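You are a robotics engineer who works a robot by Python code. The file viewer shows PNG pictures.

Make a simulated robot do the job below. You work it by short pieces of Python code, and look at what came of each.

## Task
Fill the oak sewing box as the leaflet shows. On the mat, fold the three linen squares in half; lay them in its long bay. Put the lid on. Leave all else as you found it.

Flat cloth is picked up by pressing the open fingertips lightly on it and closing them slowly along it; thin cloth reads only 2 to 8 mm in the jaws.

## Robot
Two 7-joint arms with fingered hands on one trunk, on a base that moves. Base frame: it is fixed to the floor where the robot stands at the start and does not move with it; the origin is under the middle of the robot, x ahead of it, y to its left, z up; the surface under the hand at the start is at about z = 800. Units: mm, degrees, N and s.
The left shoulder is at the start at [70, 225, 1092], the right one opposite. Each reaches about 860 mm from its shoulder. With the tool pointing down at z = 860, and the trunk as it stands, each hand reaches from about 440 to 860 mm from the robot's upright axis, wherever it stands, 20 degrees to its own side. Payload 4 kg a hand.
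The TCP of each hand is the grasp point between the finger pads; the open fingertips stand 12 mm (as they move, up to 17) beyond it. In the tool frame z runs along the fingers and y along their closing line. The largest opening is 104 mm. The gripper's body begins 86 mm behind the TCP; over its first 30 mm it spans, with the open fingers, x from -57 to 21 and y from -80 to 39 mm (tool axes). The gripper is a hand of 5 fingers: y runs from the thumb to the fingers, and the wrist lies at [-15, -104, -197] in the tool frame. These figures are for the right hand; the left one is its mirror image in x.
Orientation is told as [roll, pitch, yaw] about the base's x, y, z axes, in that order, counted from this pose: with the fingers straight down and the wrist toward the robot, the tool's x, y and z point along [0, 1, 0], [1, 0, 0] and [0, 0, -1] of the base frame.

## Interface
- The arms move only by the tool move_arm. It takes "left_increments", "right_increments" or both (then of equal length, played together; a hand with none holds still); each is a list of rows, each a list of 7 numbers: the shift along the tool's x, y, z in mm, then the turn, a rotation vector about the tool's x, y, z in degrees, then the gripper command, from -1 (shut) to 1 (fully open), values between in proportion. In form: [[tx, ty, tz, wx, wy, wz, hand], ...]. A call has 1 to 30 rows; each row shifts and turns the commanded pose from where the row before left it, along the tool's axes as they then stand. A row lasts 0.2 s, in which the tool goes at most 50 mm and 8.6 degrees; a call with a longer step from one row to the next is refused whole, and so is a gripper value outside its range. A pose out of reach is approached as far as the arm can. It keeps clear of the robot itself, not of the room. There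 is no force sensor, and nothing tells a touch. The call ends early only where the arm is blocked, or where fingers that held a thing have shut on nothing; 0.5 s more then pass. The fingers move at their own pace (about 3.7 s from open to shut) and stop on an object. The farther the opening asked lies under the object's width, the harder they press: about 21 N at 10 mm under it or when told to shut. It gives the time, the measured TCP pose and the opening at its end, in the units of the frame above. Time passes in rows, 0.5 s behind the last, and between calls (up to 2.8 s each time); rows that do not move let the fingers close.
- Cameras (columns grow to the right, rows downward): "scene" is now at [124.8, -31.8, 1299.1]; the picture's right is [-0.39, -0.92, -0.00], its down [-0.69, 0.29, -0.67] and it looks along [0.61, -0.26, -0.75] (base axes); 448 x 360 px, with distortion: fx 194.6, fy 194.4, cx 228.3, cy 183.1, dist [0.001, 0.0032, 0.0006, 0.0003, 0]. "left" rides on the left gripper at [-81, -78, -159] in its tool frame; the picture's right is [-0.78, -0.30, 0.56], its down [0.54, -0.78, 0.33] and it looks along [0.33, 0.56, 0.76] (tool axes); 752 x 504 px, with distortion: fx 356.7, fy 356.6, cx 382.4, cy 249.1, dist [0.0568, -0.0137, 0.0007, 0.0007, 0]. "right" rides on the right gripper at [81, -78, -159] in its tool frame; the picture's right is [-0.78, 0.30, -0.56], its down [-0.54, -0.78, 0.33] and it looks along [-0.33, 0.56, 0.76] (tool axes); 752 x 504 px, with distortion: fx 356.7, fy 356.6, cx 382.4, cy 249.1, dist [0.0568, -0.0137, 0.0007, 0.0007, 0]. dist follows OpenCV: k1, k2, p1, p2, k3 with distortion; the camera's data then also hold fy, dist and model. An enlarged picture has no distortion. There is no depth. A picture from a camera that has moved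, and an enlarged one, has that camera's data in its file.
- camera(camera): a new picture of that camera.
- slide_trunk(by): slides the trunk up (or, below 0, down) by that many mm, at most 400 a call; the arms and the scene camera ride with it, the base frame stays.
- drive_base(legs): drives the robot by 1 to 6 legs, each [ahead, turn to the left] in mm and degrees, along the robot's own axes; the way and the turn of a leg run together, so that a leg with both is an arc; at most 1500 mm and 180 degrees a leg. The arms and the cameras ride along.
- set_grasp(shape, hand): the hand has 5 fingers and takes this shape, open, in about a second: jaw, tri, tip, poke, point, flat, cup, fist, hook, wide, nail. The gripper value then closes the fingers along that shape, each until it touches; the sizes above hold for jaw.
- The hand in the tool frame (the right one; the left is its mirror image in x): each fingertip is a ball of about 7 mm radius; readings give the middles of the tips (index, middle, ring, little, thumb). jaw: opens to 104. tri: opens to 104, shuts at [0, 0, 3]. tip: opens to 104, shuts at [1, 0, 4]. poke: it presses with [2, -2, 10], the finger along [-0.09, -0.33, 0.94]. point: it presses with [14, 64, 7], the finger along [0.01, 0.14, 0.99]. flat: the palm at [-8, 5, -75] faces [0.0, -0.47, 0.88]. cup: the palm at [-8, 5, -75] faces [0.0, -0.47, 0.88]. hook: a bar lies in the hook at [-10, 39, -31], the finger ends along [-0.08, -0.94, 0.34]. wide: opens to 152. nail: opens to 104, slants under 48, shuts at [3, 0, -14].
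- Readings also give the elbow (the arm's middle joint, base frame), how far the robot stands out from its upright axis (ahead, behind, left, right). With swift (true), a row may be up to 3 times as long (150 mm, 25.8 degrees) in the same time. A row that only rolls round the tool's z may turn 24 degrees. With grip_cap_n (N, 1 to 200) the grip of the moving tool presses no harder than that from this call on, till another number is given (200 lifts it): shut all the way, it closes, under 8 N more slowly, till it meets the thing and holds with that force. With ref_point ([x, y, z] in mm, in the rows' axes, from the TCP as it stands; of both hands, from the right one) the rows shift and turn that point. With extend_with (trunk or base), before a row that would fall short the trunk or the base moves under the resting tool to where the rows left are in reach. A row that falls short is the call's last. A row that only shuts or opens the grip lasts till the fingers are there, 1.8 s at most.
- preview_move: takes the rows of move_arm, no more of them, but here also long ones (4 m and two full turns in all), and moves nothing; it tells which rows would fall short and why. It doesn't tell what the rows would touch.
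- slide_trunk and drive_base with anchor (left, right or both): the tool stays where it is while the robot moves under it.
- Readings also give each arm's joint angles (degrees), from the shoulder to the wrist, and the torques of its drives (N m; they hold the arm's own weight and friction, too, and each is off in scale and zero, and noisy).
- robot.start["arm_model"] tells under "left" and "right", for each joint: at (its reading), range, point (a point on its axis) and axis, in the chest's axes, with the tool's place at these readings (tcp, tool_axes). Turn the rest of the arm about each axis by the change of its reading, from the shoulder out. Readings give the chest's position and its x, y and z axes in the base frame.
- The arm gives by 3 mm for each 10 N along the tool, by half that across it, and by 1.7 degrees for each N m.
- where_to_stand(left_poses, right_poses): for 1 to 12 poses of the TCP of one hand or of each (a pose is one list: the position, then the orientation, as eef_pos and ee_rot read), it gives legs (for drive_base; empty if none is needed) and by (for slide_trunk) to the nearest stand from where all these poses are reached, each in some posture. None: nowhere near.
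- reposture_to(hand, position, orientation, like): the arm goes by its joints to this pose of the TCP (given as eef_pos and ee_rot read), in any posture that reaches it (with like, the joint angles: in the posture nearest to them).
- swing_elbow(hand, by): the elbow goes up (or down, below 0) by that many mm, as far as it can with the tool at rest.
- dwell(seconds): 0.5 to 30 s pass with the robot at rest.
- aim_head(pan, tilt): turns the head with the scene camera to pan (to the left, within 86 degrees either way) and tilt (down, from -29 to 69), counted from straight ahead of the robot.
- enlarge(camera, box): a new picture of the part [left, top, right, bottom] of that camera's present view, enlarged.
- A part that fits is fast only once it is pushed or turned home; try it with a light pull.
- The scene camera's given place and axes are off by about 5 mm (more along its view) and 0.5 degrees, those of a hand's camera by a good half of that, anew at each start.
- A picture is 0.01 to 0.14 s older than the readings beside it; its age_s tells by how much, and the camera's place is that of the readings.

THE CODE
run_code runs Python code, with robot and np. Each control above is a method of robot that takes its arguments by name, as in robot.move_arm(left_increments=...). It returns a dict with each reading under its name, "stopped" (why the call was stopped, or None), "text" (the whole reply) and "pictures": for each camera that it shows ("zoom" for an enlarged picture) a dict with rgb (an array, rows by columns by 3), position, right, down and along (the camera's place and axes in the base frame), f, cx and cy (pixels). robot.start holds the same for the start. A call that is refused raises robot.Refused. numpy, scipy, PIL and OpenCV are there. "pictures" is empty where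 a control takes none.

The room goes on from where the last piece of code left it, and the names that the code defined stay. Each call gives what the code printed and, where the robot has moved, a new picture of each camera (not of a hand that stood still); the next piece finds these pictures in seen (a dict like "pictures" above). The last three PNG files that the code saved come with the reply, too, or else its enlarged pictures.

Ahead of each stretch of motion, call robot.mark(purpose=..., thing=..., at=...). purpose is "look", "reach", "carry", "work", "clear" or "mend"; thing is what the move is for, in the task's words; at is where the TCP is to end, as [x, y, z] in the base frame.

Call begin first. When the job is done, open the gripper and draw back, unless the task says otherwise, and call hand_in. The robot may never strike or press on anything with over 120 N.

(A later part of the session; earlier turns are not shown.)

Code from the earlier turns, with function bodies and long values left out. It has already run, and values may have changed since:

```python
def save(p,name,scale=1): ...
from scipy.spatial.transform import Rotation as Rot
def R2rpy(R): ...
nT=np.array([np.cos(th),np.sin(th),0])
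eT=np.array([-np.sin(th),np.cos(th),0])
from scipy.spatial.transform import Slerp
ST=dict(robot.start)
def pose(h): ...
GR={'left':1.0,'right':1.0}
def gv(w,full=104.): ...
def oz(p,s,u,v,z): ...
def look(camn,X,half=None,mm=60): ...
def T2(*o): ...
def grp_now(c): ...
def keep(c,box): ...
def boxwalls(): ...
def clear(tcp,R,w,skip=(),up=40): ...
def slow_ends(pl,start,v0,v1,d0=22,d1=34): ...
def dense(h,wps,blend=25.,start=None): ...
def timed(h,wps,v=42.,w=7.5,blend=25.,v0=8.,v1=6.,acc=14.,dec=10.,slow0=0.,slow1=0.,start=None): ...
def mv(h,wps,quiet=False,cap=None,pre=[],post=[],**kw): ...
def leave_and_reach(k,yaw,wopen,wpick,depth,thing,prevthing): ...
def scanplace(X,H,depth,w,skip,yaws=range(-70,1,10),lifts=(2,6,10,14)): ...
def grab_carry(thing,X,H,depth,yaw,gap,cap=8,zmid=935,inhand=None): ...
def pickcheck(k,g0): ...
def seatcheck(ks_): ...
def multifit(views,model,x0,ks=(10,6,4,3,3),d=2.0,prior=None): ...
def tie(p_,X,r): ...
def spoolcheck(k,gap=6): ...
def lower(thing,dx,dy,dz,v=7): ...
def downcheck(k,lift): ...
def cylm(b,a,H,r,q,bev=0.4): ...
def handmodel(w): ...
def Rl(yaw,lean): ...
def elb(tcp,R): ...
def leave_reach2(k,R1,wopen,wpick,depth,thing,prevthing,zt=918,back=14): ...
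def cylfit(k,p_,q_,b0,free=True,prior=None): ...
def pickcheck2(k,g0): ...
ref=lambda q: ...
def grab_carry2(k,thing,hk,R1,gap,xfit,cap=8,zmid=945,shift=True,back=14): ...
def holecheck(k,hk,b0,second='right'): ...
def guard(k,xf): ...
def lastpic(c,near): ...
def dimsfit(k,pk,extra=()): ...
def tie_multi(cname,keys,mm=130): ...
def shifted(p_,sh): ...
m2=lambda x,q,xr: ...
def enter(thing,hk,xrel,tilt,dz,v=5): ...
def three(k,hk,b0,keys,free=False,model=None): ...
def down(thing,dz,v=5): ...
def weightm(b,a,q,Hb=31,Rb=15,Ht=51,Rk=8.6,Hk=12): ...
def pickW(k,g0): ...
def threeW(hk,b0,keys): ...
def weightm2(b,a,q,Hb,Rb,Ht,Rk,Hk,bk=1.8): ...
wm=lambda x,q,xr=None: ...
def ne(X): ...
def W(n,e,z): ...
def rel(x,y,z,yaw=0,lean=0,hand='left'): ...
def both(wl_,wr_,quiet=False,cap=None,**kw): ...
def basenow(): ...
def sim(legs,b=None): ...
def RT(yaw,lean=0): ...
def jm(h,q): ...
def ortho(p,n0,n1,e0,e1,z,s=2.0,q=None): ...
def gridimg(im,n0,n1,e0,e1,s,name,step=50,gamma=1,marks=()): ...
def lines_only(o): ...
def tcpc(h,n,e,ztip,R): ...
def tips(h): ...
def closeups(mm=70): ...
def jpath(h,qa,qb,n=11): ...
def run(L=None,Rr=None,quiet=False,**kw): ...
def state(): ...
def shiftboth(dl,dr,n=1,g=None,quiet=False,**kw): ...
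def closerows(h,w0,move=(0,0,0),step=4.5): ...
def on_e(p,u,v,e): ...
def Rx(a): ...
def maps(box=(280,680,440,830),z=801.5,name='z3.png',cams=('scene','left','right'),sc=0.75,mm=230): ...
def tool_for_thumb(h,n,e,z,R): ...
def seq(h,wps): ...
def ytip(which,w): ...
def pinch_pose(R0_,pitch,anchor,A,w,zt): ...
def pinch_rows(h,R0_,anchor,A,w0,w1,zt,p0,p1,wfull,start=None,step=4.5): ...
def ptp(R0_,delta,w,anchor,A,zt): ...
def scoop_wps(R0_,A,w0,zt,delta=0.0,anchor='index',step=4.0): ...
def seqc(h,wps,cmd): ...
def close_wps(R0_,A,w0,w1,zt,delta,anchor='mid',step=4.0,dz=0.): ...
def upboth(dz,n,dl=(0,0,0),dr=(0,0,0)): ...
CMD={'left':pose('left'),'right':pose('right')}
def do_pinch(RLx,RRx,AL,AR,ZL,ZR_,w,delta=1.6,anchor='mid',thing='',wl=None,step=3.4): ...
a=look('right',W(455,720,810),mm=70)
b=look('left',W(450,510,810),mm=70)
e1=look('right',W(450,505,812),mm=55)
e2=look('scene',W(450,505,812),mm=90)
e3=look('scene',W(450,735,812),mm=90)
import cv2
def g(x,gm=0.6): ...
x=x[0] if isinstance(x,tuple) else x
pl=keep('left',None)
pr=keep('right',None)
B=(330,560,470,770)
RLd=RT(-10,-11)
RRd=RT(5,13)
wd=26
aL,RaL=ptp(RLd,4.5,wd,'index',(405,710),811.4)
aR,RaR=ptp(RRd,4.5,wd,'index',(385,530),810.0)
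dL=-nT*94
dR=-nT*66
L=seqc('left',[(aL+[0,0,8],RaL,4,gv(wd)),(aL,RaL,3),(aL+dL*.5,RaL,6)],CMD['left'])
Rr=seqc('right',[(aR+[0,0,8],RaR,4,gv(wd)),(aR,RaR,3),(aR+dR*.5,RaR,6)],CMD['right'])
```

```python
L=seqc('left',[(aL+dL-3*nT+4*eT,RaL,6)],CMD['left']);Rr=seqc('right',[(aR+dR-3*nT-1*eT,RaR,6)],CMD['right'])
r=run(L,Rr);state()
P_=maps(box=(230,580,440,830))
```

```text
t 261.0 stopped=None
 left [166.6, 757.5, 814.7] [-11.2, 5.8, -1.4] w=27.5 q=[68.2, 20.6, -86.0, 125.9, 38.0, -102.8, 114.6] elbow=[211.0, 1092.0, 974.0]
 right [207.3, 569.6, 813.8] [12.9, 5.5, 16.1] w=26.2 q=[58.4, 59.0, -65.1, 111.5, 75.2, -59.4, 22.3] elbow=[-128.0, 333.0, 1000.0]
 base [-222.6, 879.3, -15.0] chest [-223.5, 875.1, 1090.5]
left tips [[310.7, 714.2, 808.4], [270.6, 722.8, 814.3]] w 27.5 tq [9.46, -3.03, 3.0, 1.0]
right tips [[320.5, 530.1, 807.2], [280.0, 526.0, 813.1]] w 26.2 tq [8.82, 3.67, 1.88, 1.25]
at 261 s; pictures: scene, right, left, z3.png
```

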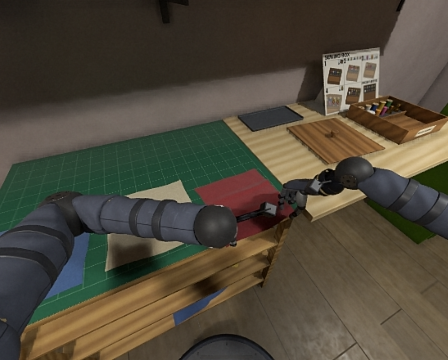

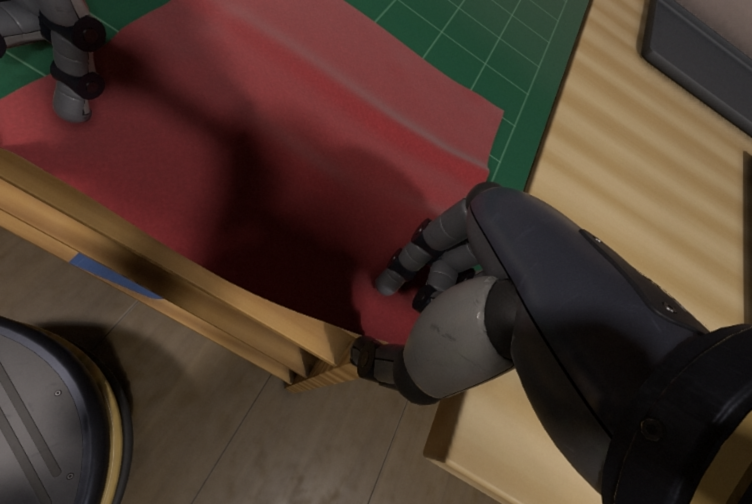

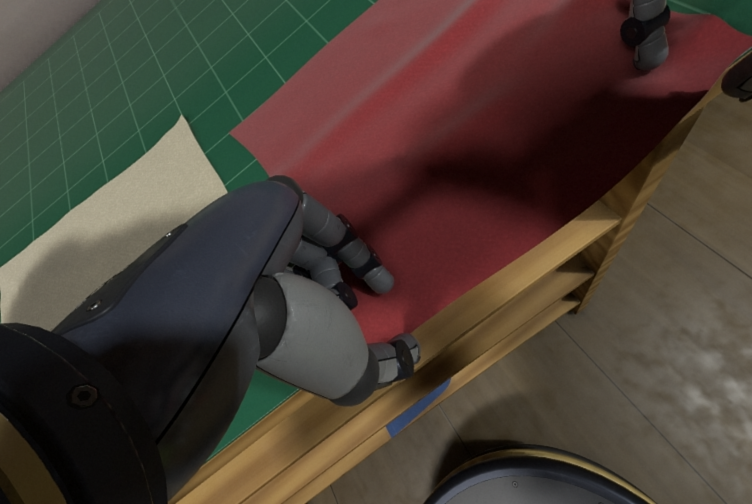

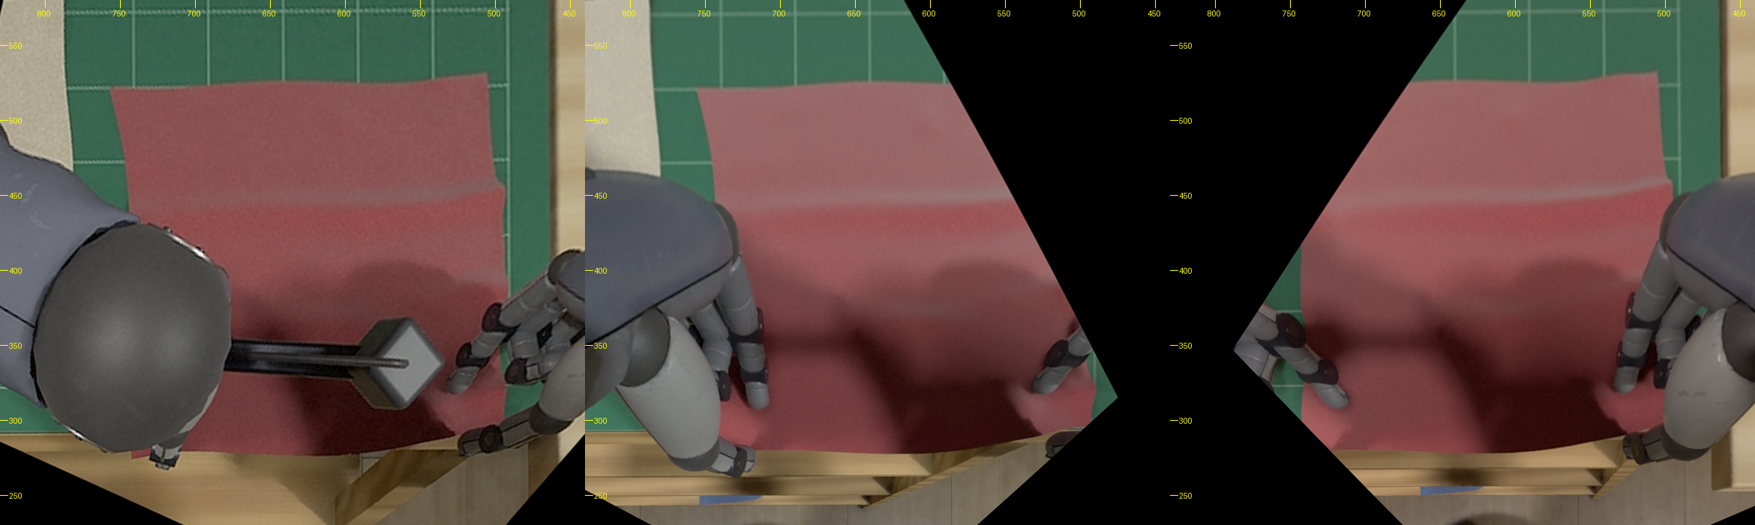

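```python
RLp=RT(-5,-12);RRp=RT(5,13)
AL=(400.5,716.5);AR=(409.5,519.);w0=50;DL=0.9;DR=1.3;ZL=809.3;ZR=808.3
a1,Ra=ptp(RLp,DL,w0,'mid',AL,ZL);b1,Rb_=ptp(RRp,DR,w0,'mid',AR,ZR)
robot.mark(purpose="reach", thing="red linen square, middle line", at=a1.tolist())
def hop(h,tgt,R,w,up=16,n=5):
    p0,R0=CMD[h];sl=Slerp([0,1],Rot.from_matrix([R0,R]))
    return [(p0+[0,0,up*.8],R0,1),((p0*.8+tgt*.2)*[1,1,0]+[0,0,tgt[2]+up+5],sl(.3).as_matrix(),1,GR[h]+(gv(w)-GR[h])*.3),((p0*.1+tgt*.9)*[1,1,0]+[0,0,tgt[2]+up+5],R,n-2,gv(w)),(tgt+[0,0,11],R,2),(tgt,R,3)]
L=seqc('left',hop('left',a1,Ra,w0),CMD['left']);Rr=seqc('right',hop('right',b1,Rb_,w0),CMD['right'])
r=run(L,Rr);state();print(R2rpy(Ra),R2rpy(Rb_))
P0=maps(box=(250,560,460,790),sc=0.9)
```

```text
t 263.4 stopped=None
 left [274.4, 774.9, 812.7] [-12.2, 0.3, 4.3] w=48.9 q=[70.6, 27.5, -85.8, 115.4, 34.0, -92.5, 108.3] elbow=[213.0, 1130.0, 993.0]
 right [317.3, 579.4, 811.7] [12.7, 0.8, 15.1] w=49.1 q=[62.9, 43.6, -66.0, 90.3, 74.2, -56.6, 15.3] elbow=[-49.0, 373.0, 984.0]
 base [-222.6, 879.3, -15.0] chest [-224.5, 874.7, 1091.7]
left tips [[432.8, 713.9, 808.9], [368.0, 720.7, 810.0]] w 48.9 tq [12.25, -1.25, 4.33, -0.14]
right tips [[442.1, 521.2, 807.4], [377.7, 515.1, 809.0]] w 49.1 tq [13.0, 1.94, 3.51, 2.09]
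[-12.    0.8   4.5] [13.   1.1 15. ]
at 263 s; pictures: scene, right, left, z3.png
```

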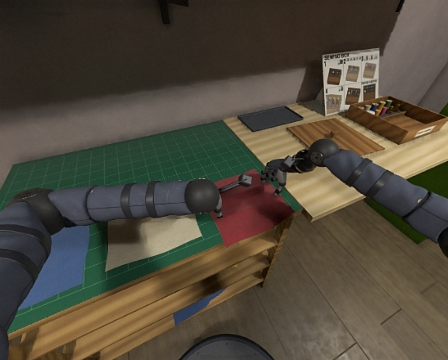

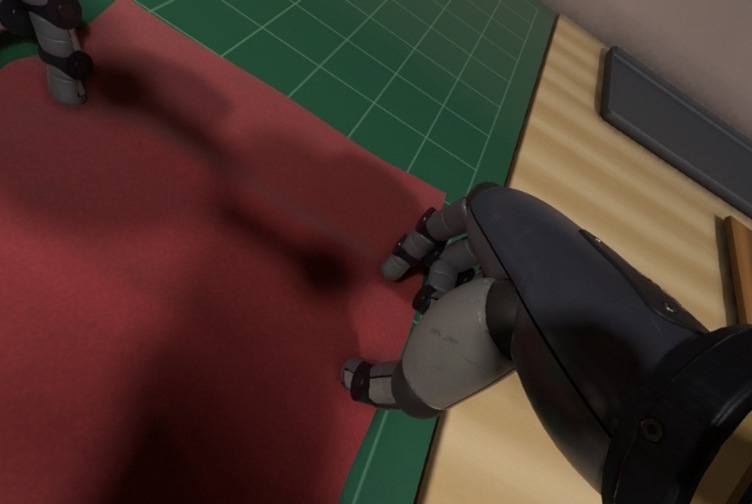

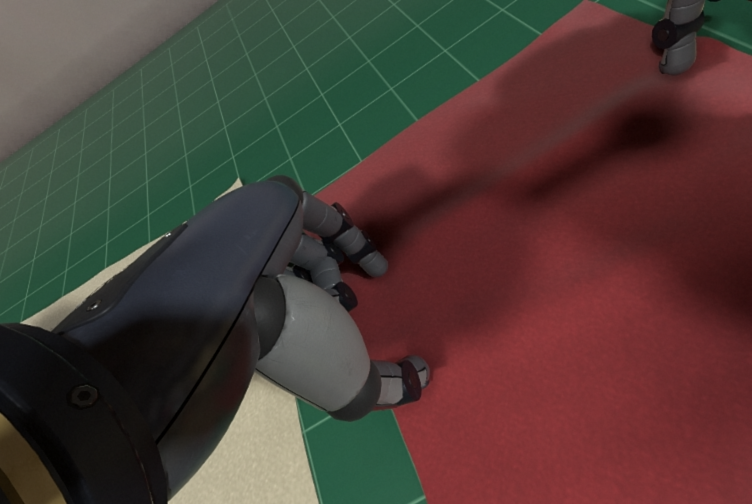

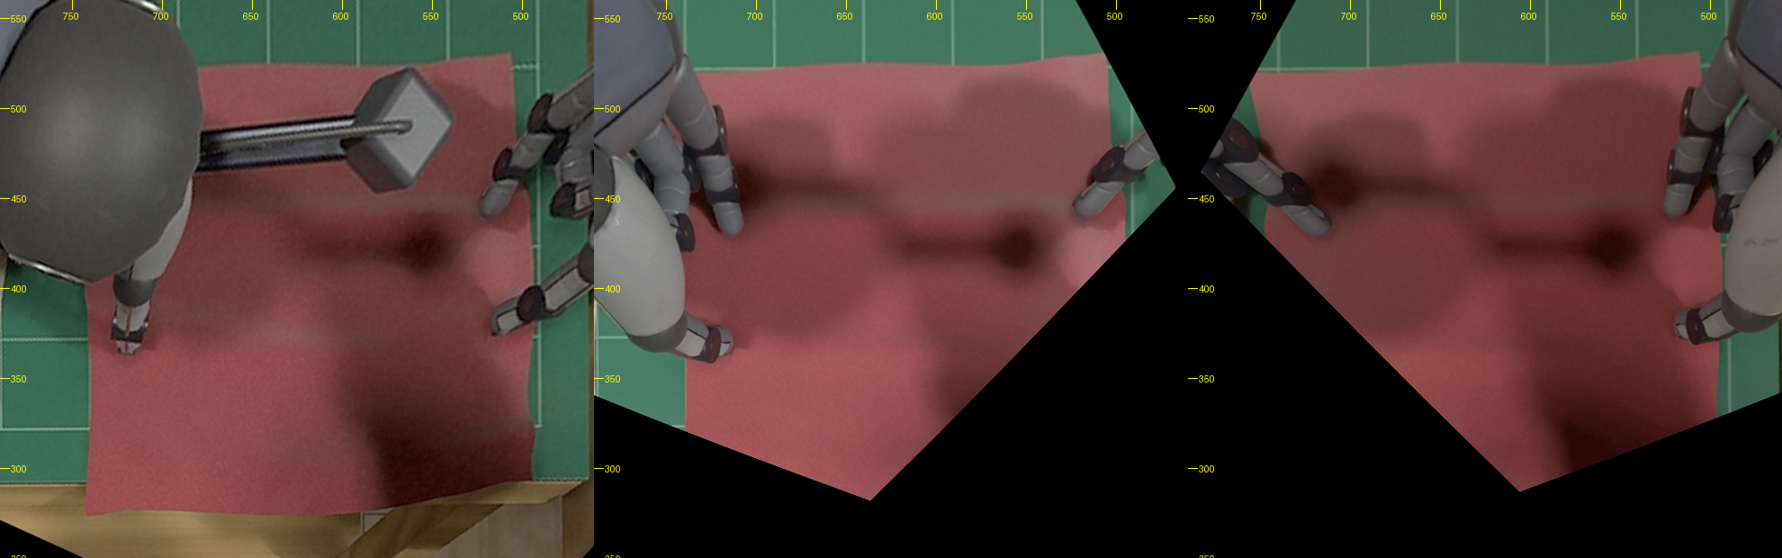

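```python
def cmask(im,col):
    im=im.astype(float)+1;r_,g_,b_=im[...,0],im[...,1],im[...,2]
    if col=='red': return (r_/g_>1.35)&(g_/b_<1.25)
    if col=='cream': return (r_/g_>0.95)&(r_/b_<1.6)&(r_/b_>1.08)
    if col=='blue': return (b_/g_>1.15)&(b_/r_>1.45)
def edge_n(p,es,n0,n1,col,side,z=801.8):
    out=[]
    for e in es:
        im=ortho(p,n0,n1,e-3,e+3,z,s=4.);m=cmask(im,col).mean(1)>.5;ns=np.arange(n1,n0,-.25)[:len(m)]
        m=np.convolve(m,np.ones(9)/9,'same')>.5
        out.append(np.nan if not m.any() else (ns[m].max() if side=='far' else ns[m].min()))
    return np.round(out,1)
def edges_rep(P_,es,col,nn=(250,380),nf=(430,600)):
    print('e   ',es)
    print('near',edge_n(P_[0],es,*nn,col,'near'))
    for p_,nm in zip(P_,('scene','left','right')): print('far ',nm,edge_n(p_,es,*nf,col,'far'))
ES=[725,700,660,620,580,540,515]
edges_rep(P0,ES,'red')
robot.mark(purpose="work", thing="red linen square: gather its middle line", at=a1.tolist())
r=run(seqc('left',close_wps(RLp,AL,w0,38,ZL,DL,'mid',3.1),CMD['left']),seqc('right',close_wps(RRp,AR,w0,38,ZR,DR,'mid',3.1),CMD['right']));state()
P1=maps(box=(250,560,460,790),sc=0.9);edges_rep(P1,ES,'red')
```

```text
e    [725, 700, 660, 620, 580, 540, 515]
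near [276.2 277.  275.2 274.2 277.  286.8 294. ]
far  scene [  nan   nan 523.  523.5 522.5 525.8 528.5]
far  left [519.  520.2 523.5 523.8 522.8 526.2 528.8]
far  right [519.2 520.2 523.8 524.2 523.2 527.  529.5]
t 264.6 stopped=None
 left [273.9, 774.8, 810.7] [-12.1, 0.7, 4.3] w=22.4 q=[70.4, 27.5, -85.7, 115.3, 34.2, -92.4, 108.3] elbow=[212.0, 1130.0, 992.0]
 right [316.7, 580.0, 810.5] [13.0, 1.1, 15.1] w=21.9 q=[62.8, 43.5, -66.0, 90.3, 74.4, -56.7, 15.3] elbow=[-49.0, 374.0, 984.0]
 base [-222.7, 879.3, -15.0] chest [-224.3, 874.6, 1091.6]
left tips [[411.7, 715.1, 808.6], [388.9, 717.9, 810.7]] w 22.4 tq [13.52, -1.02, 5.22, -0.32]
right tips [[423.7, 520.9, 808.0], [395.1, 517.1, 808.9]] w 21.9 tq [14.64, 2.12, 3.64, 1.85]
e    [725, 700, 660, 620, 580, 540, 515]
near [299.  297.5 292.8 289.5 291.5 299.5 302.2]
far  scene [  nan   nan 510.8 509.8 464.8 507.5 509.5]
far  left [509.8 510.  511.8 511.  508.  508.5 510.2]
far  right [509.5 510.  512.  511.  508.2 508.8 511. ]
at 265 s; pictures: scene, right, left, z3.png
```

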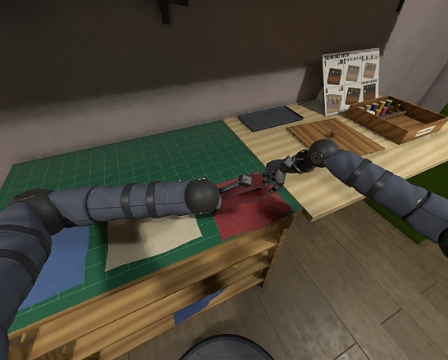

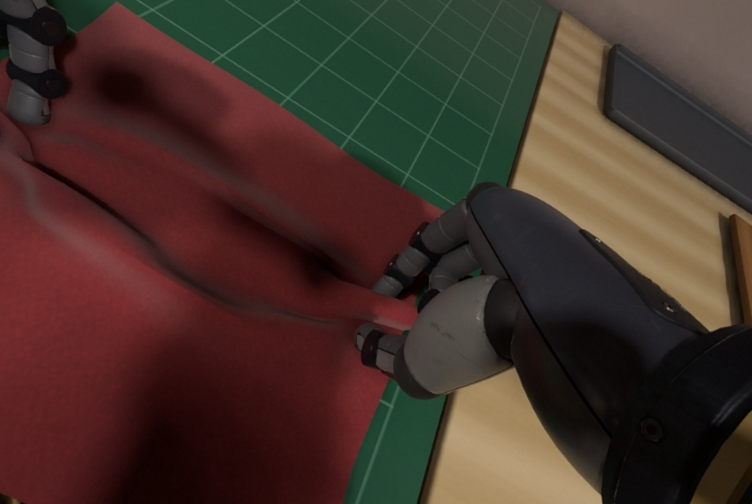

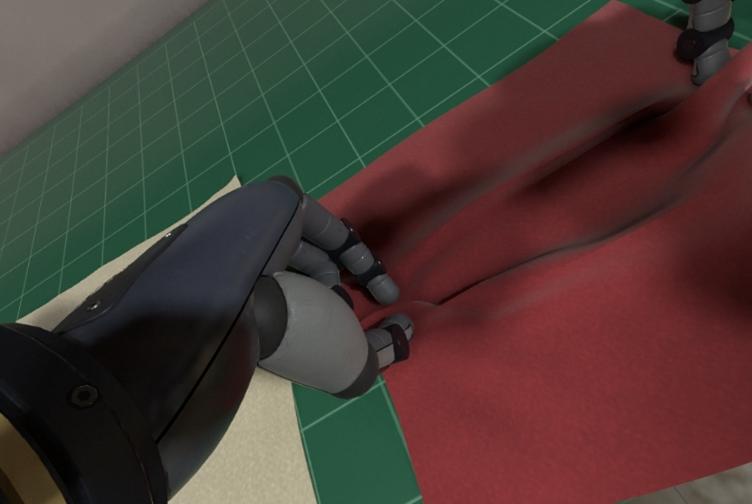

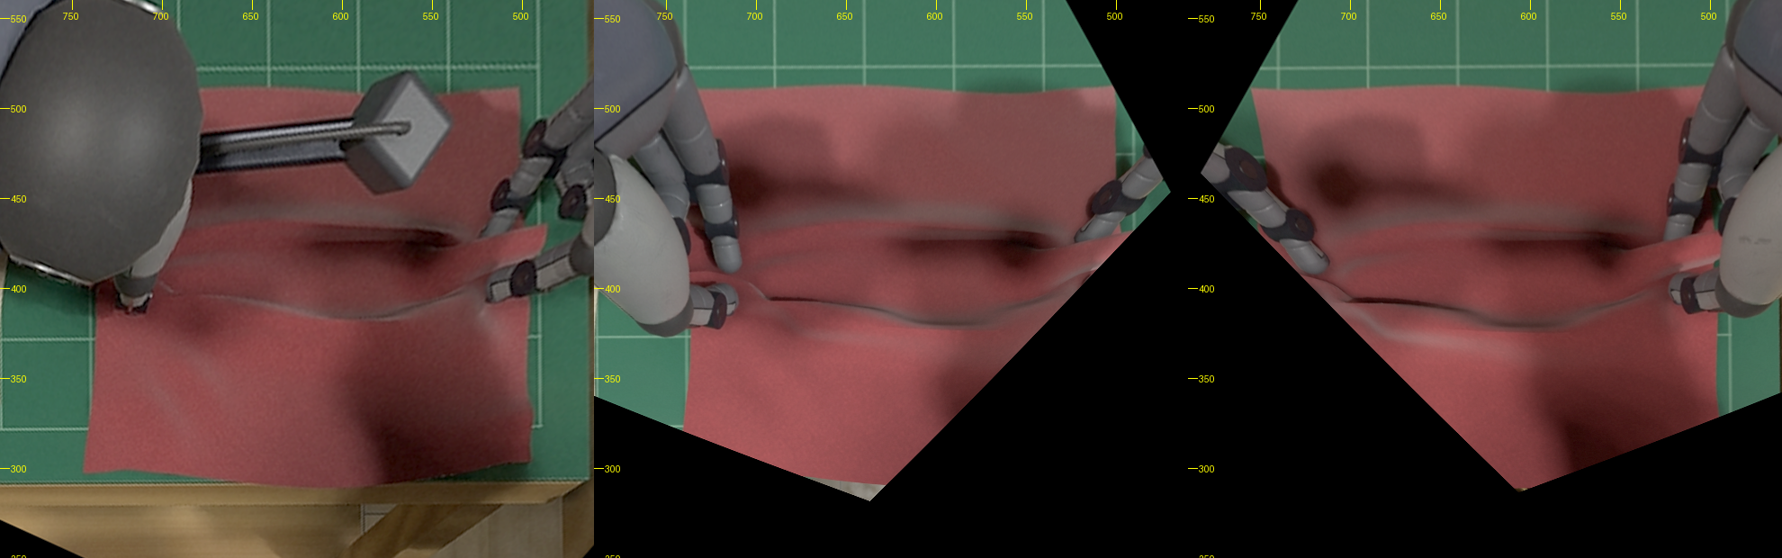

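```python
def cross(mm=45,name='z2.png'):
    pl_=pose('left')[0]-[0,0,3];pr_=pose('right')[0]-[0,0,3]
    ims=[look('left',pl_,mm=mm),look('right',pr_,mm=mm),look('right',pl_,mm=mm),look('left',pr_,mm=mm)]
    A=[cv2.resize(g(x,.6),(752,503)) for x in ims]
    save(np.vstack([np.hstack(A[:2]),np.hstack(A[2:])]),name,1.0);return ims
cr=cross()
```

```text
at 265 s; pictures: z2.png
```

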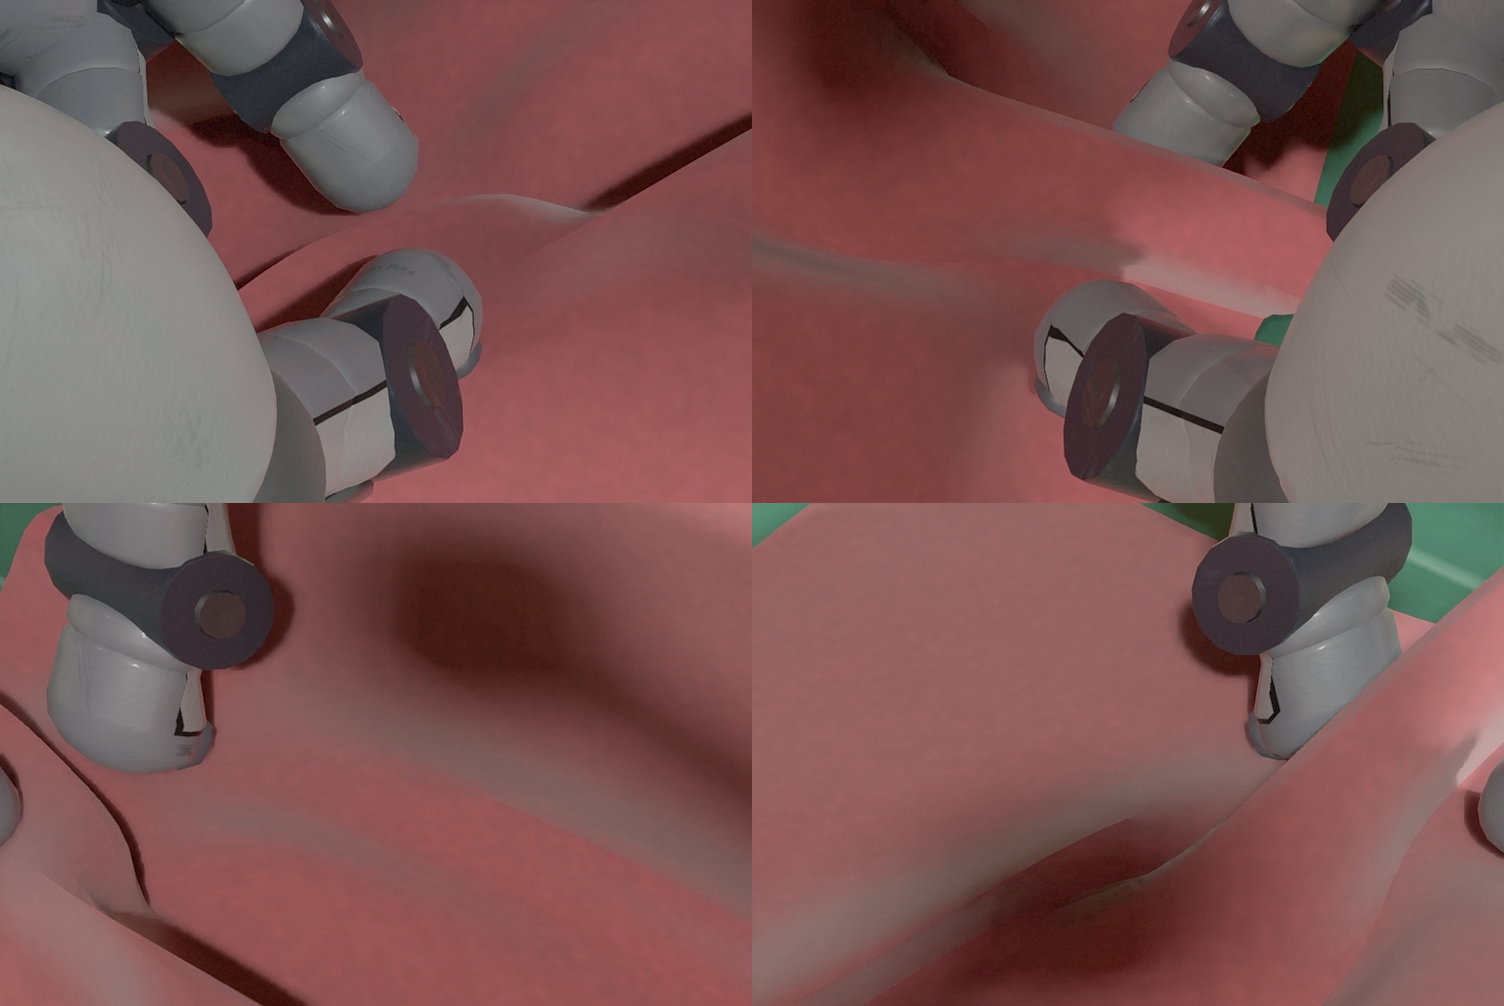

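```python
cl=[(245,282),(300,245),(370,213),(430,199),(490,195),(545,203),(590,212)]
crr=[(0,693-503),(40,735-503),(85,790-503),(120,838-503),(135,875-503),(150,903-503)]
for z in (803,806,809,812,815):
    A=np.array([ne(oz(cr[0],1,u,v,z))[:2] for u,v in cl]);B_=np.array([ne(oz(cr[2],1,u,v,z))[:2] for u,v in crr])
    print(z,'L',A.round(0).tolist());print(z,'R',B_.round(0).tolist())
print(ST['left_fingertips'],ST['right_fingertips'])
```

```text
803 L [[408.0, 735.0], [409.0, 727.0], [408.0, 717.0], [405.0, 710.0], [402.0, 703.0], [397.0, 697.0], [393.0, 693.0]]
803 R [[409.0, 731.0], [407.0, 723.0], [403.0, 715.0], [400.0, 707.0], [397.0, 702.0], [395.0, 698.0]]
806 L [[407.0, 734.0], [407.0, 726.0], [406.0, 716.0], [404.0, 709.0], [400.0, 702.0], [396.0, 697.0], [392.0, 693.0]]
806 R [[407.0, 728.0], [405.0, 721.0], [402.0, 712.0], [399.0, 705.0], [396.0, 700.0], [394.0, 696.0]]
809 L [[406.0, 734.0], [406.0, 725.0], [405.0, 716.0], [402.0, 709.0], [399.0, 702.0], [394.0, 697.0], [391.0, 693.0]]
809 R [[406.0, 725.0], [404.0, 718.0], [401.0, 709.0], [398.0, 702.0], [395.0, 698.0], [393.0, 694.0]]
812 L [[404.0, 733.0], [404.0, 725.0], [403.0, 715.0], [401.0, 708.0], [397.0, 702.0], [393.0, 697.0], [390.0, 693.0]]
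812 R [[405.0, 722.0], [403.0, 715.0], [400.0, 707.0], [397.0, 700.0], [394.0, 695.0], [392.0, 691.0]]
815 L [[403.0, 732.0], [403.0, 724.0], [402.0, 715.0], [400.0, 708.0], [396.0, 701.0], [392.0, 696.0], [388.0, 692.0]]
815 R [[404.0, 719.0], [402.0, 713.0], [399.0, 704.0], [396.0, 697.0], [393.0, 693.0], [391.0, 689.0]]
[[-1.0, 11.4, 2.2], [7.9, -4.0, -55.1], [24.5, -7.3, -61.6], [35.2, -8.8, -68.0], [-0.7, -11.6, 0.3]] [[0.7, 14.0, 2.5], [-8.8, -2.5, -55.8], [-25.2, -5.8, -63.1], [-35.8, -7.1, -67.8], [-0.3, -14.8, 1.9]]
at 265 s; pictures: none, as the robot has not moved
```

```python
a2,Ra2=ptp(RLp,1.0,8,'mid',AL,ZL);b2,Rb2=ptp(RRp,0.8,8,'mid',AR,ZR)
r=run(seqc('left',[(a2,Ra2,1,gv(28)),(a2,Ra2,1,gv(20)),(a2,Ra2,1,-1),(a2,Ra2,1,-1)],CMD['left']),seqc('right',[(b2,Rb2,1,gv(28)),(b2,Rb2,1,gv(20)),(b2,Rb2,1,-1),(b2,Rb2,1,-1)],CMD['right']));state()
if r['stopped']: CMD['left']=pose('left');CMD['right']=pose('right')
cr=cross()
robot.mark(purpose="work", thing="red linen square: lift by its middle line", at=(a2+[0,0,150]).tolist())
r=upboth(28,6);state()
if r['stopped']: CMD['left']=pose('left');CMD['right']=pose('right')
cr=cross(60,'z1.png')
```

```text
t 266.8 stopped=None
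 left [273.5, 774.6, 811.0] [-12.2, 2.5, 4.3] w=11.6 q=[70.4, 27.7, -84.8, 114.6, 36.3, -91.8, 107.5] elbow=[212.0, 1131.0, 992.0]
 right [316.9, 580.2, 810.0] [13.1, 1.9, 15.1] w=10.3 q=[63.2, 43.1, -66.1, 89.6, 74.8, -57.5, 15.1] elbow=[-47.0, 375.0, 984.0]
 base [-222.6, 879.3, -15.0] chest [-224.2, 874.8, 1091.6]
left tips [[406.7, 713.2, 809.6], [391.9, 716.7, 810.8]] w 11.6 tq [13.55, -0.37, 5.06, -1.01]
right tips [[417.0, 520.0, 808.2], [403.8, 519.8, 809.3]] w 10.3 tq [14.4, 1.62, 3.7, 1.95]
t 268.5 stopped=None
 left [274.1, 774.9, 837.7] [-12.1, 2.5, 4.3] w=7.0 q=[72.5, 27.6, -82.2, 115.9, 39.4, -94.5, 106.4] elbow=[216.0, 1130.0, 1003.0]
 right [317.3, 579.6, 836.0] [13.1, 2.0, 15.1] w=7.3 q=[65.4, 43.4, -65.0, 90.8, 76.0, -60.6, 16.0] elbow=[-44.0, 373.0, 994.0]
 base [-222.7, 879.3, -15.0] chest [-223.4, 874.4, 1091.5]
left tips [[407.1, 713.1, 835.2], [393.9, 716.0, 835.7]] w 7.0 tq [14.82, -1.2, 6.64, -0.22]
right tips [[417.5, 521.2, 833.1], [403.3, 518.0, 834.1]] w 7.3 tq [15.86, 1.71, 4.58, 1.79]
at 268 s; pictures: scene, right, left, z2.png, z1.png
```

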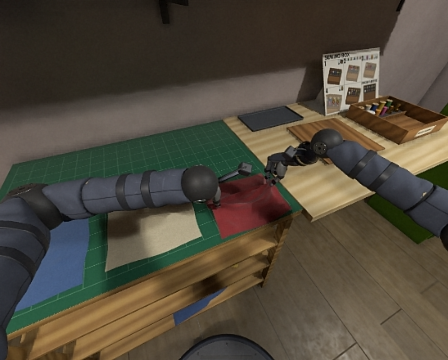

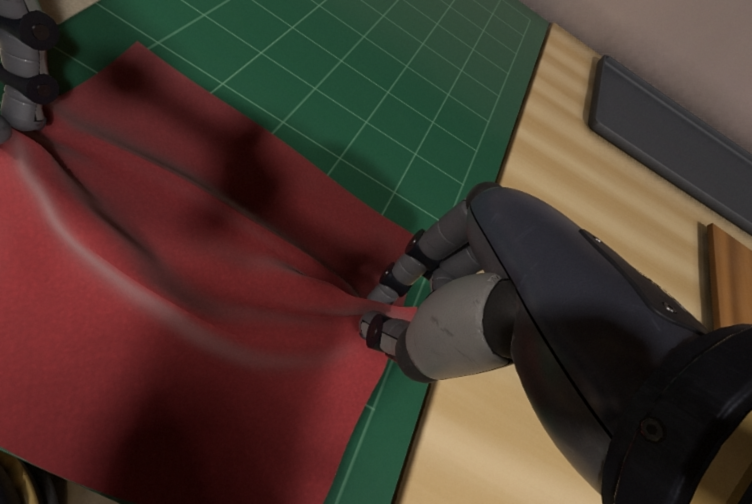

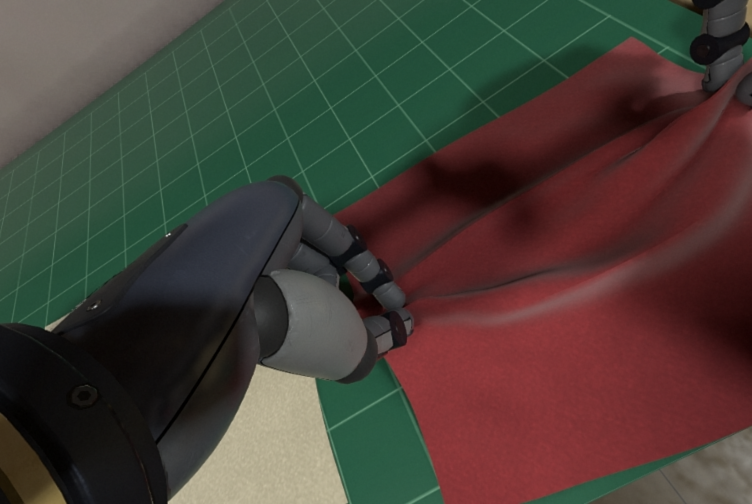

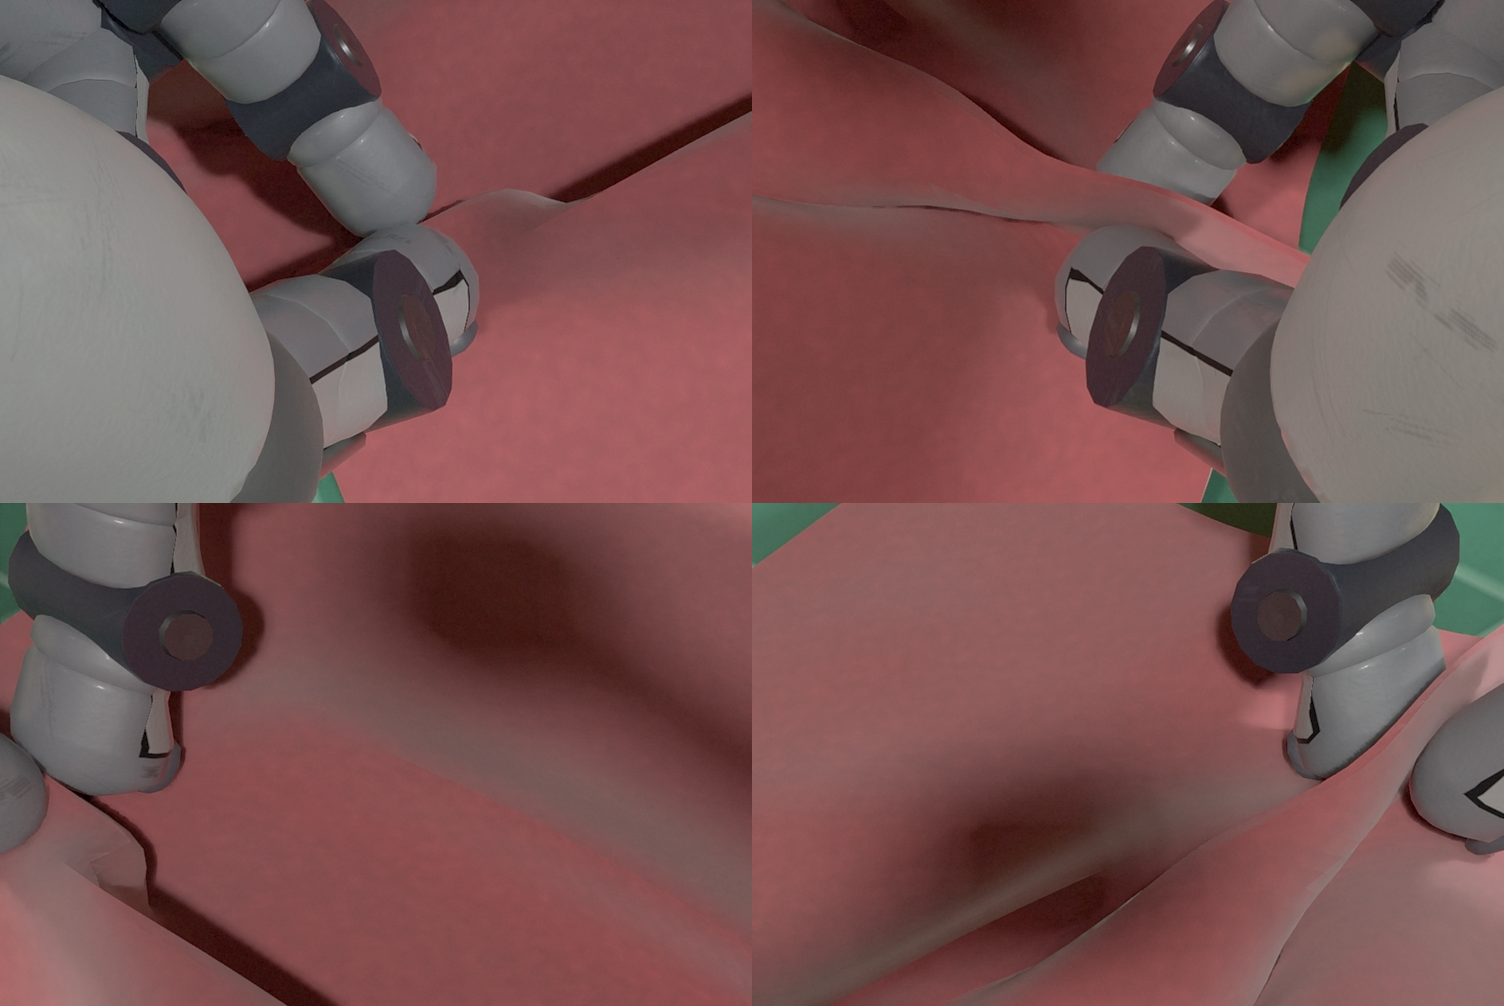

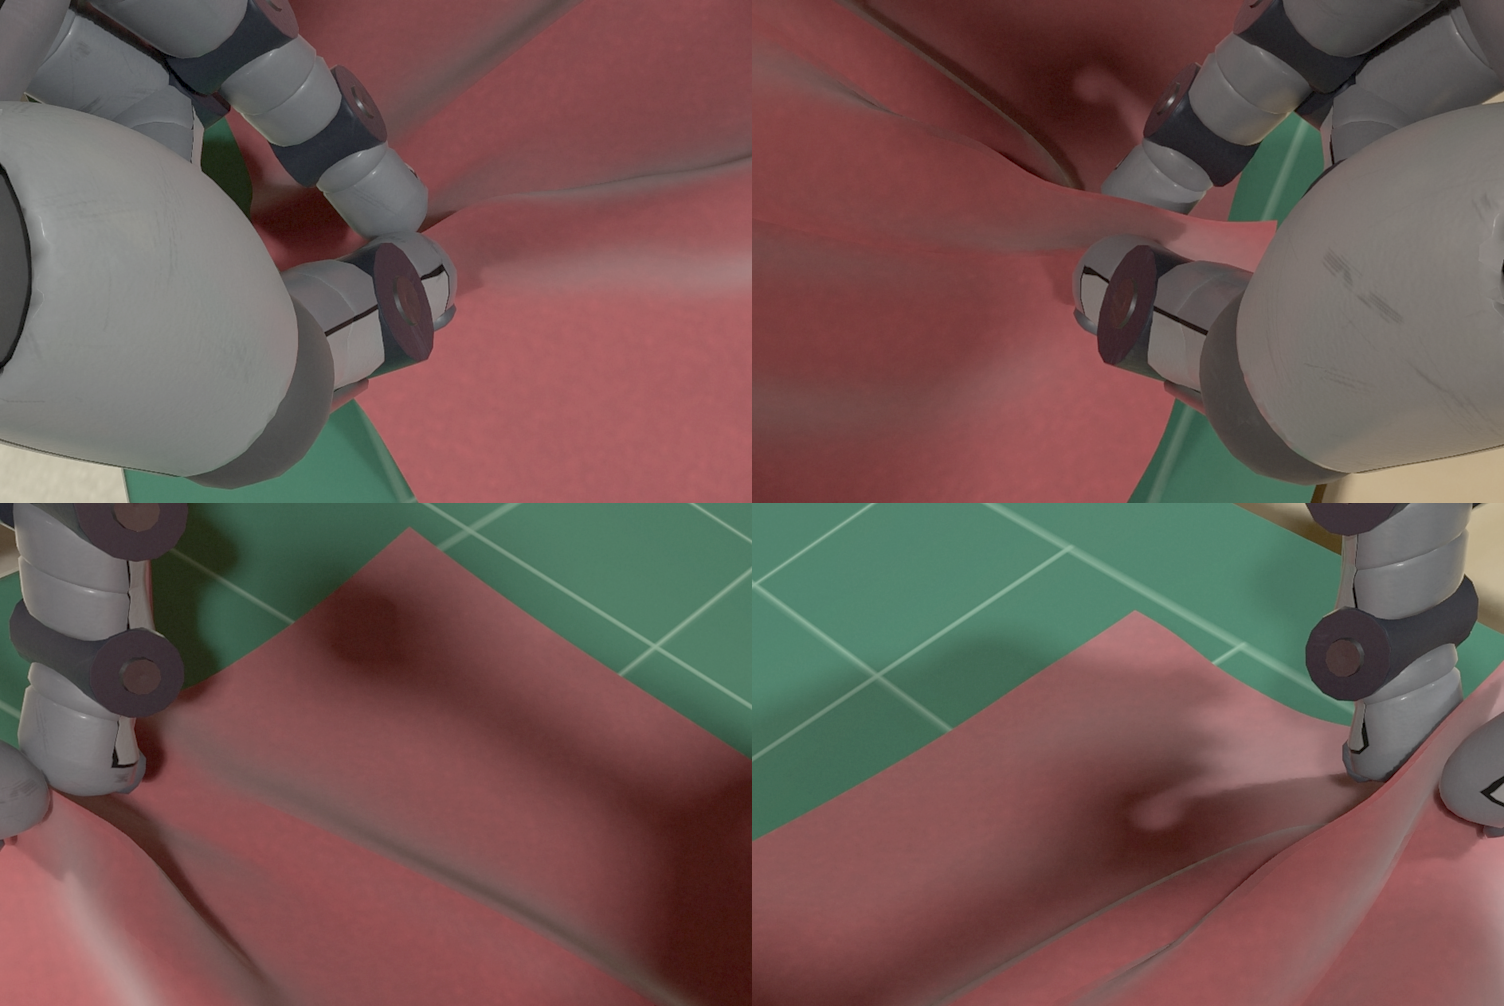

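```python
r=upboth(104,12,dl=2.5*eT+2*nT,dr=-2.5*eT-7*nT);state()
if r['stopped']: CMD['left']=pose('left');CMD['right']=pose('right')
sc=look('scene',W(400,620,870),mm=200);save(cv2.resize(g(sc,.7),None,fx=2,fy=2,interpolation=cv2.INTER_CUBIC),'z1.png',1.0)
```

```text
t 271.2 stopped=None
 left [276.3, 777.0, 941.3] [-12.1, 2.5, 4.3] w=7.0 q=[81.8, 26.4, -73.0, 116.3, 51.9, -103.0, 102.8] elbow=[227.0, 1121.0, 1055.0]
 right [310.8, 575.9, 940.7] [13.1, 2.0, 15.1] w=7.3 q=[75.5, 44.3, -61.6, 92.7, 82.1, -71.3, 18.7] elbow=[-36.0, 366.0, 1039.0]
 base [-222.7, 879.3, -15.0] chest [-223.4, 874.6, 1092.2]
left tips [[409.7, 714.8, 938.8], [396.4, 717.7, 939.3]] w 7.0 tq [15.78, -0.95, 6.69, -1.87]
right tips [[410.5, 518.7, 937.8], [396.3, 515.4, 938.8]] w 7.3 tq [16.42, 1.26, 4.8, 1.14]
at 272 s; pictures: scene, right, left, z1.png
```

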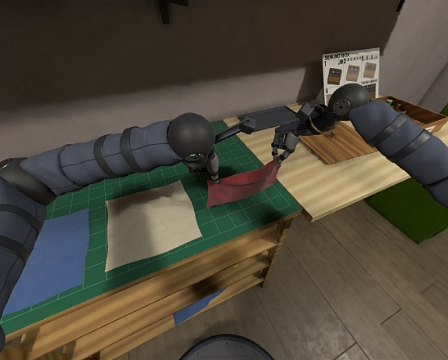

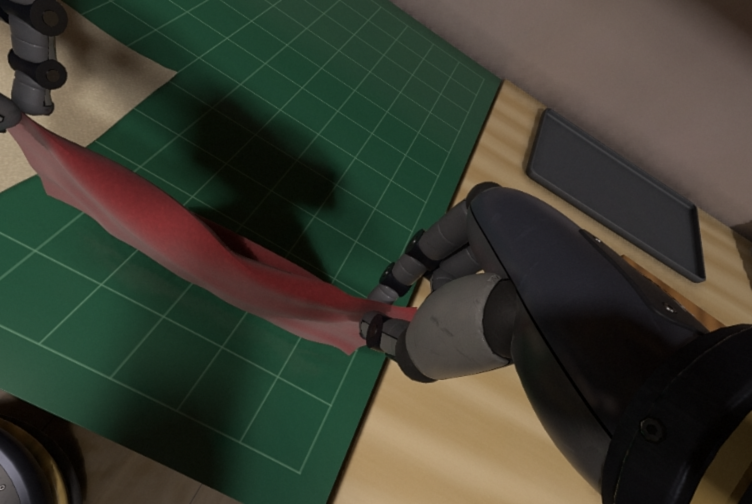

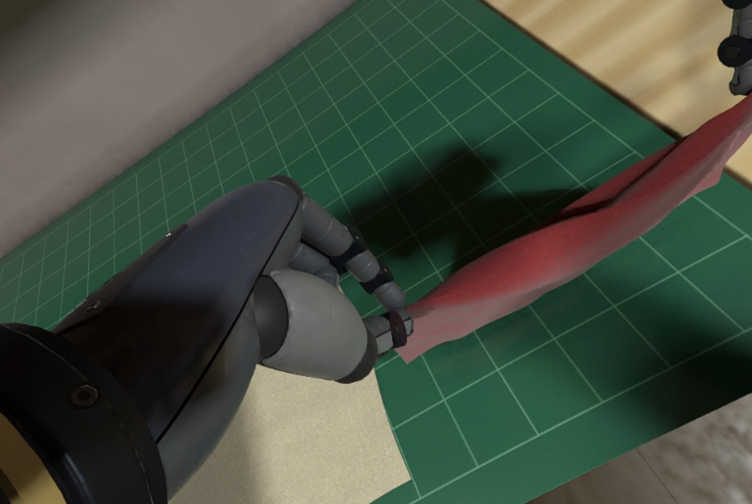

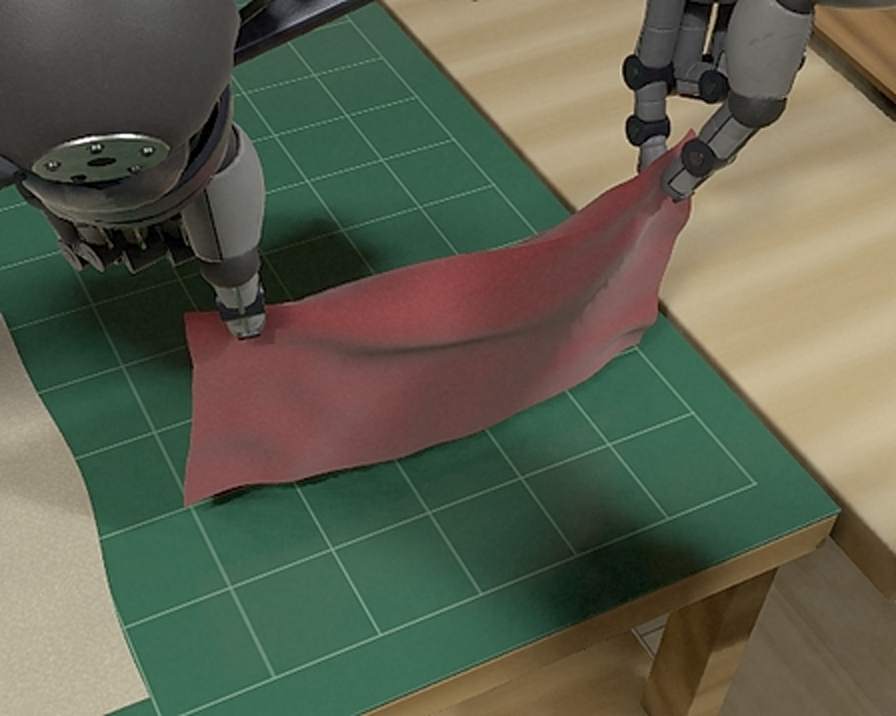

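```python
pl=keep('left',None);pr=keep('right',None)
x=T2((sc,2,185,505),(pl,1,410,362),(pr,1,48,195));print('near-left',ne(x[0]),x[1])
x=T2((sc,2,640,345),(pl,1,716,185),(pr,1,350,355));print('near-right',ne(x[0]),x[1])
z1=look('right',W(400,735,815),mm=70);z2=look('left',W(400,500,825),mm=70);z3=look('left',W(400,735,815),mm=70);z4=look('right',W(400,500,825),mm=70)
A=[cv2.resize(g(x,.6),(752,503)) for x in (z3,z4,z1,z2)];save(np.vstack([np.hstack(A[:2]),np.hstack(A[2:])]),'z1.png',1.0)
```

```text
near-left [404.9 747.1 827.3] [1.0, 1.8, 1.4]
near-right [409.6 496.5 824.1] [6.1, 6.5, 1.3]
at 272 s; pictures: z1.png
```

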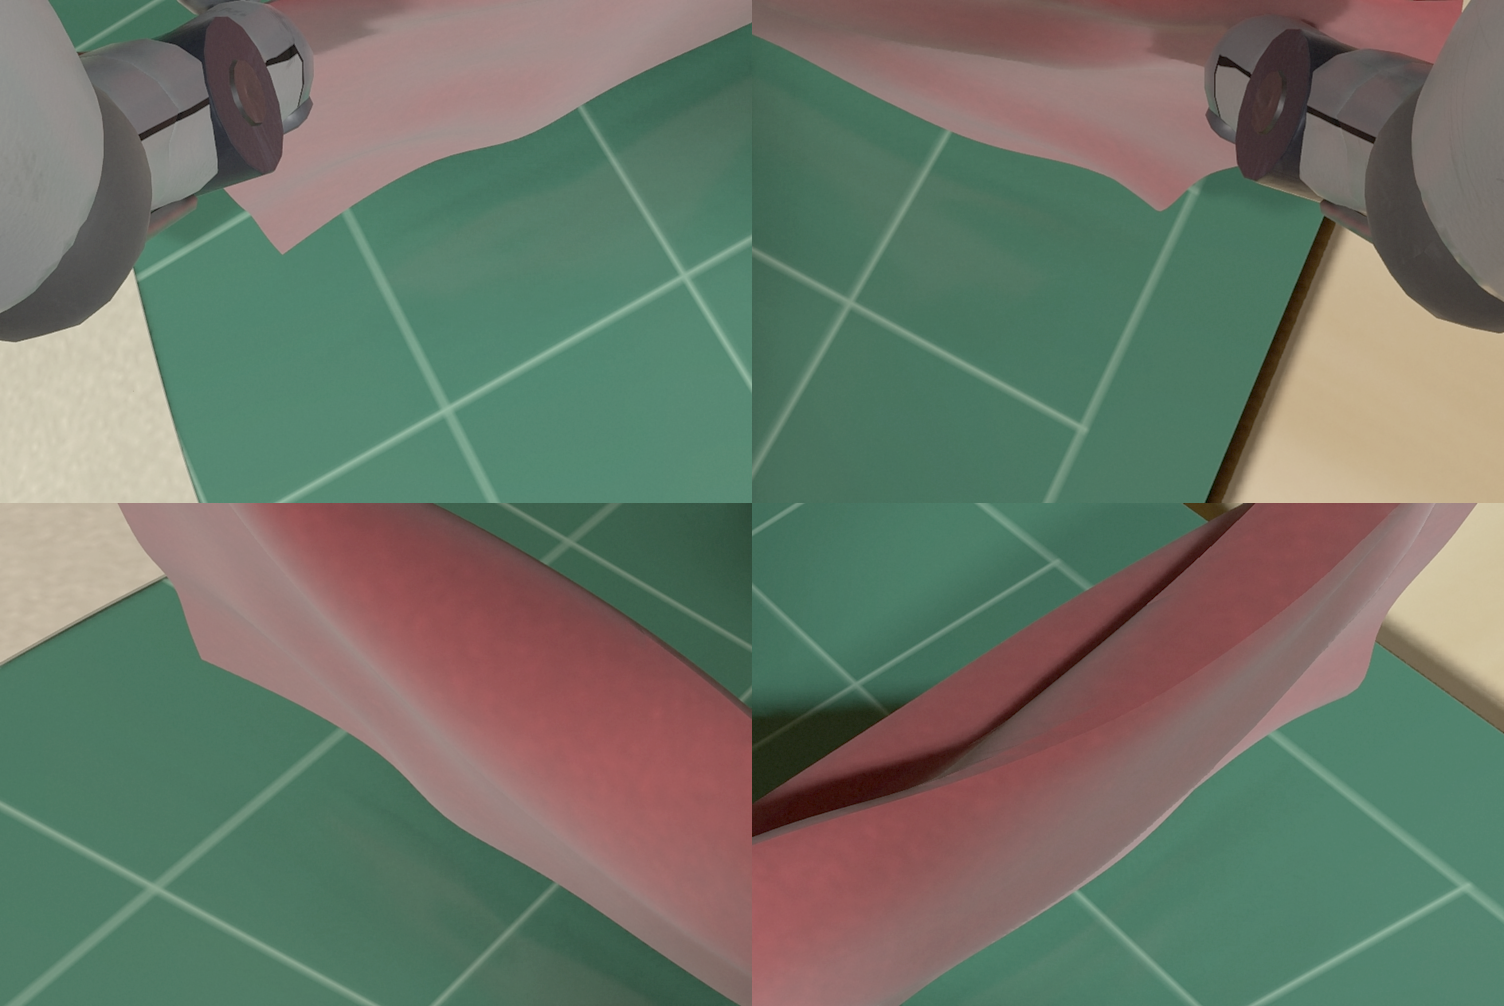

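```python
def laypath(h,prof,de=0.):
    p0,R=CMD[h];c0=ne(p0);out=[]
    for k,(dn,z,n,f) in enumerate(prof): out.append((W(c0[0]+dn,c0[1]+de*f,z),R,n))
    return out
prof=[(-30,937,3,0),(-22,928,1,0),(2,914,2,0),(100,828,8,.6),(116,818,3,1)]
wl=laypath('left',prof,2.);wr=laypath('right',[(a_,b_-1,c_,d_) for a_,b_,c_,d_ in prof],-2.)
robot.mark(purpose="work", thing="red linen square: lay it folded on the mat", at=wl[-1][0].tolist())
r=run(seqc('left',wl,CMD['left']),seqc('right',wr,CMD['right']));state()
if r['stopped']: CMD['left']=pose('left');CMD['right']=pose('right')
P1=maps(box=(340,600,460,790),z=803,sc=0.9)
```

```text
t 276.0 stopped=None
 left [389.4, 798.6, 818.3] [-12.1, 2.5, 4.3] w=7.0 q=[74.2, 31.1, -82.7, 96.7, 42.4, -77.4, 92.0] elbow=[215.0, 1149.0, 1014.0]
 right [424.7, 593.7, 817.1] [13.1, 2.0, 15.1] w=7.3 q=[70.7, 23.6, -65.5, 57.7, 79.0, -58.8, 0.8] elbow=[41.0, 451.0, 997.0]
 base [-222.7, 879.3, -15.0] chest [-223.4, 874.5, 1091.5]
left tips [[524.8, 717.0, 815.8], [511.5, 719.9, 816.3]] w 7.0 tq [16.33, -0.7, 6.78, -1.0]
right tips [[525.8, 517.0, 814.2], [511.5, 513.8, 815.2]] w 7.3 tq [19.15, 0.98, 3.49, 2.96]
at 276 s; pictures: scene, right, left, z3.png
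```

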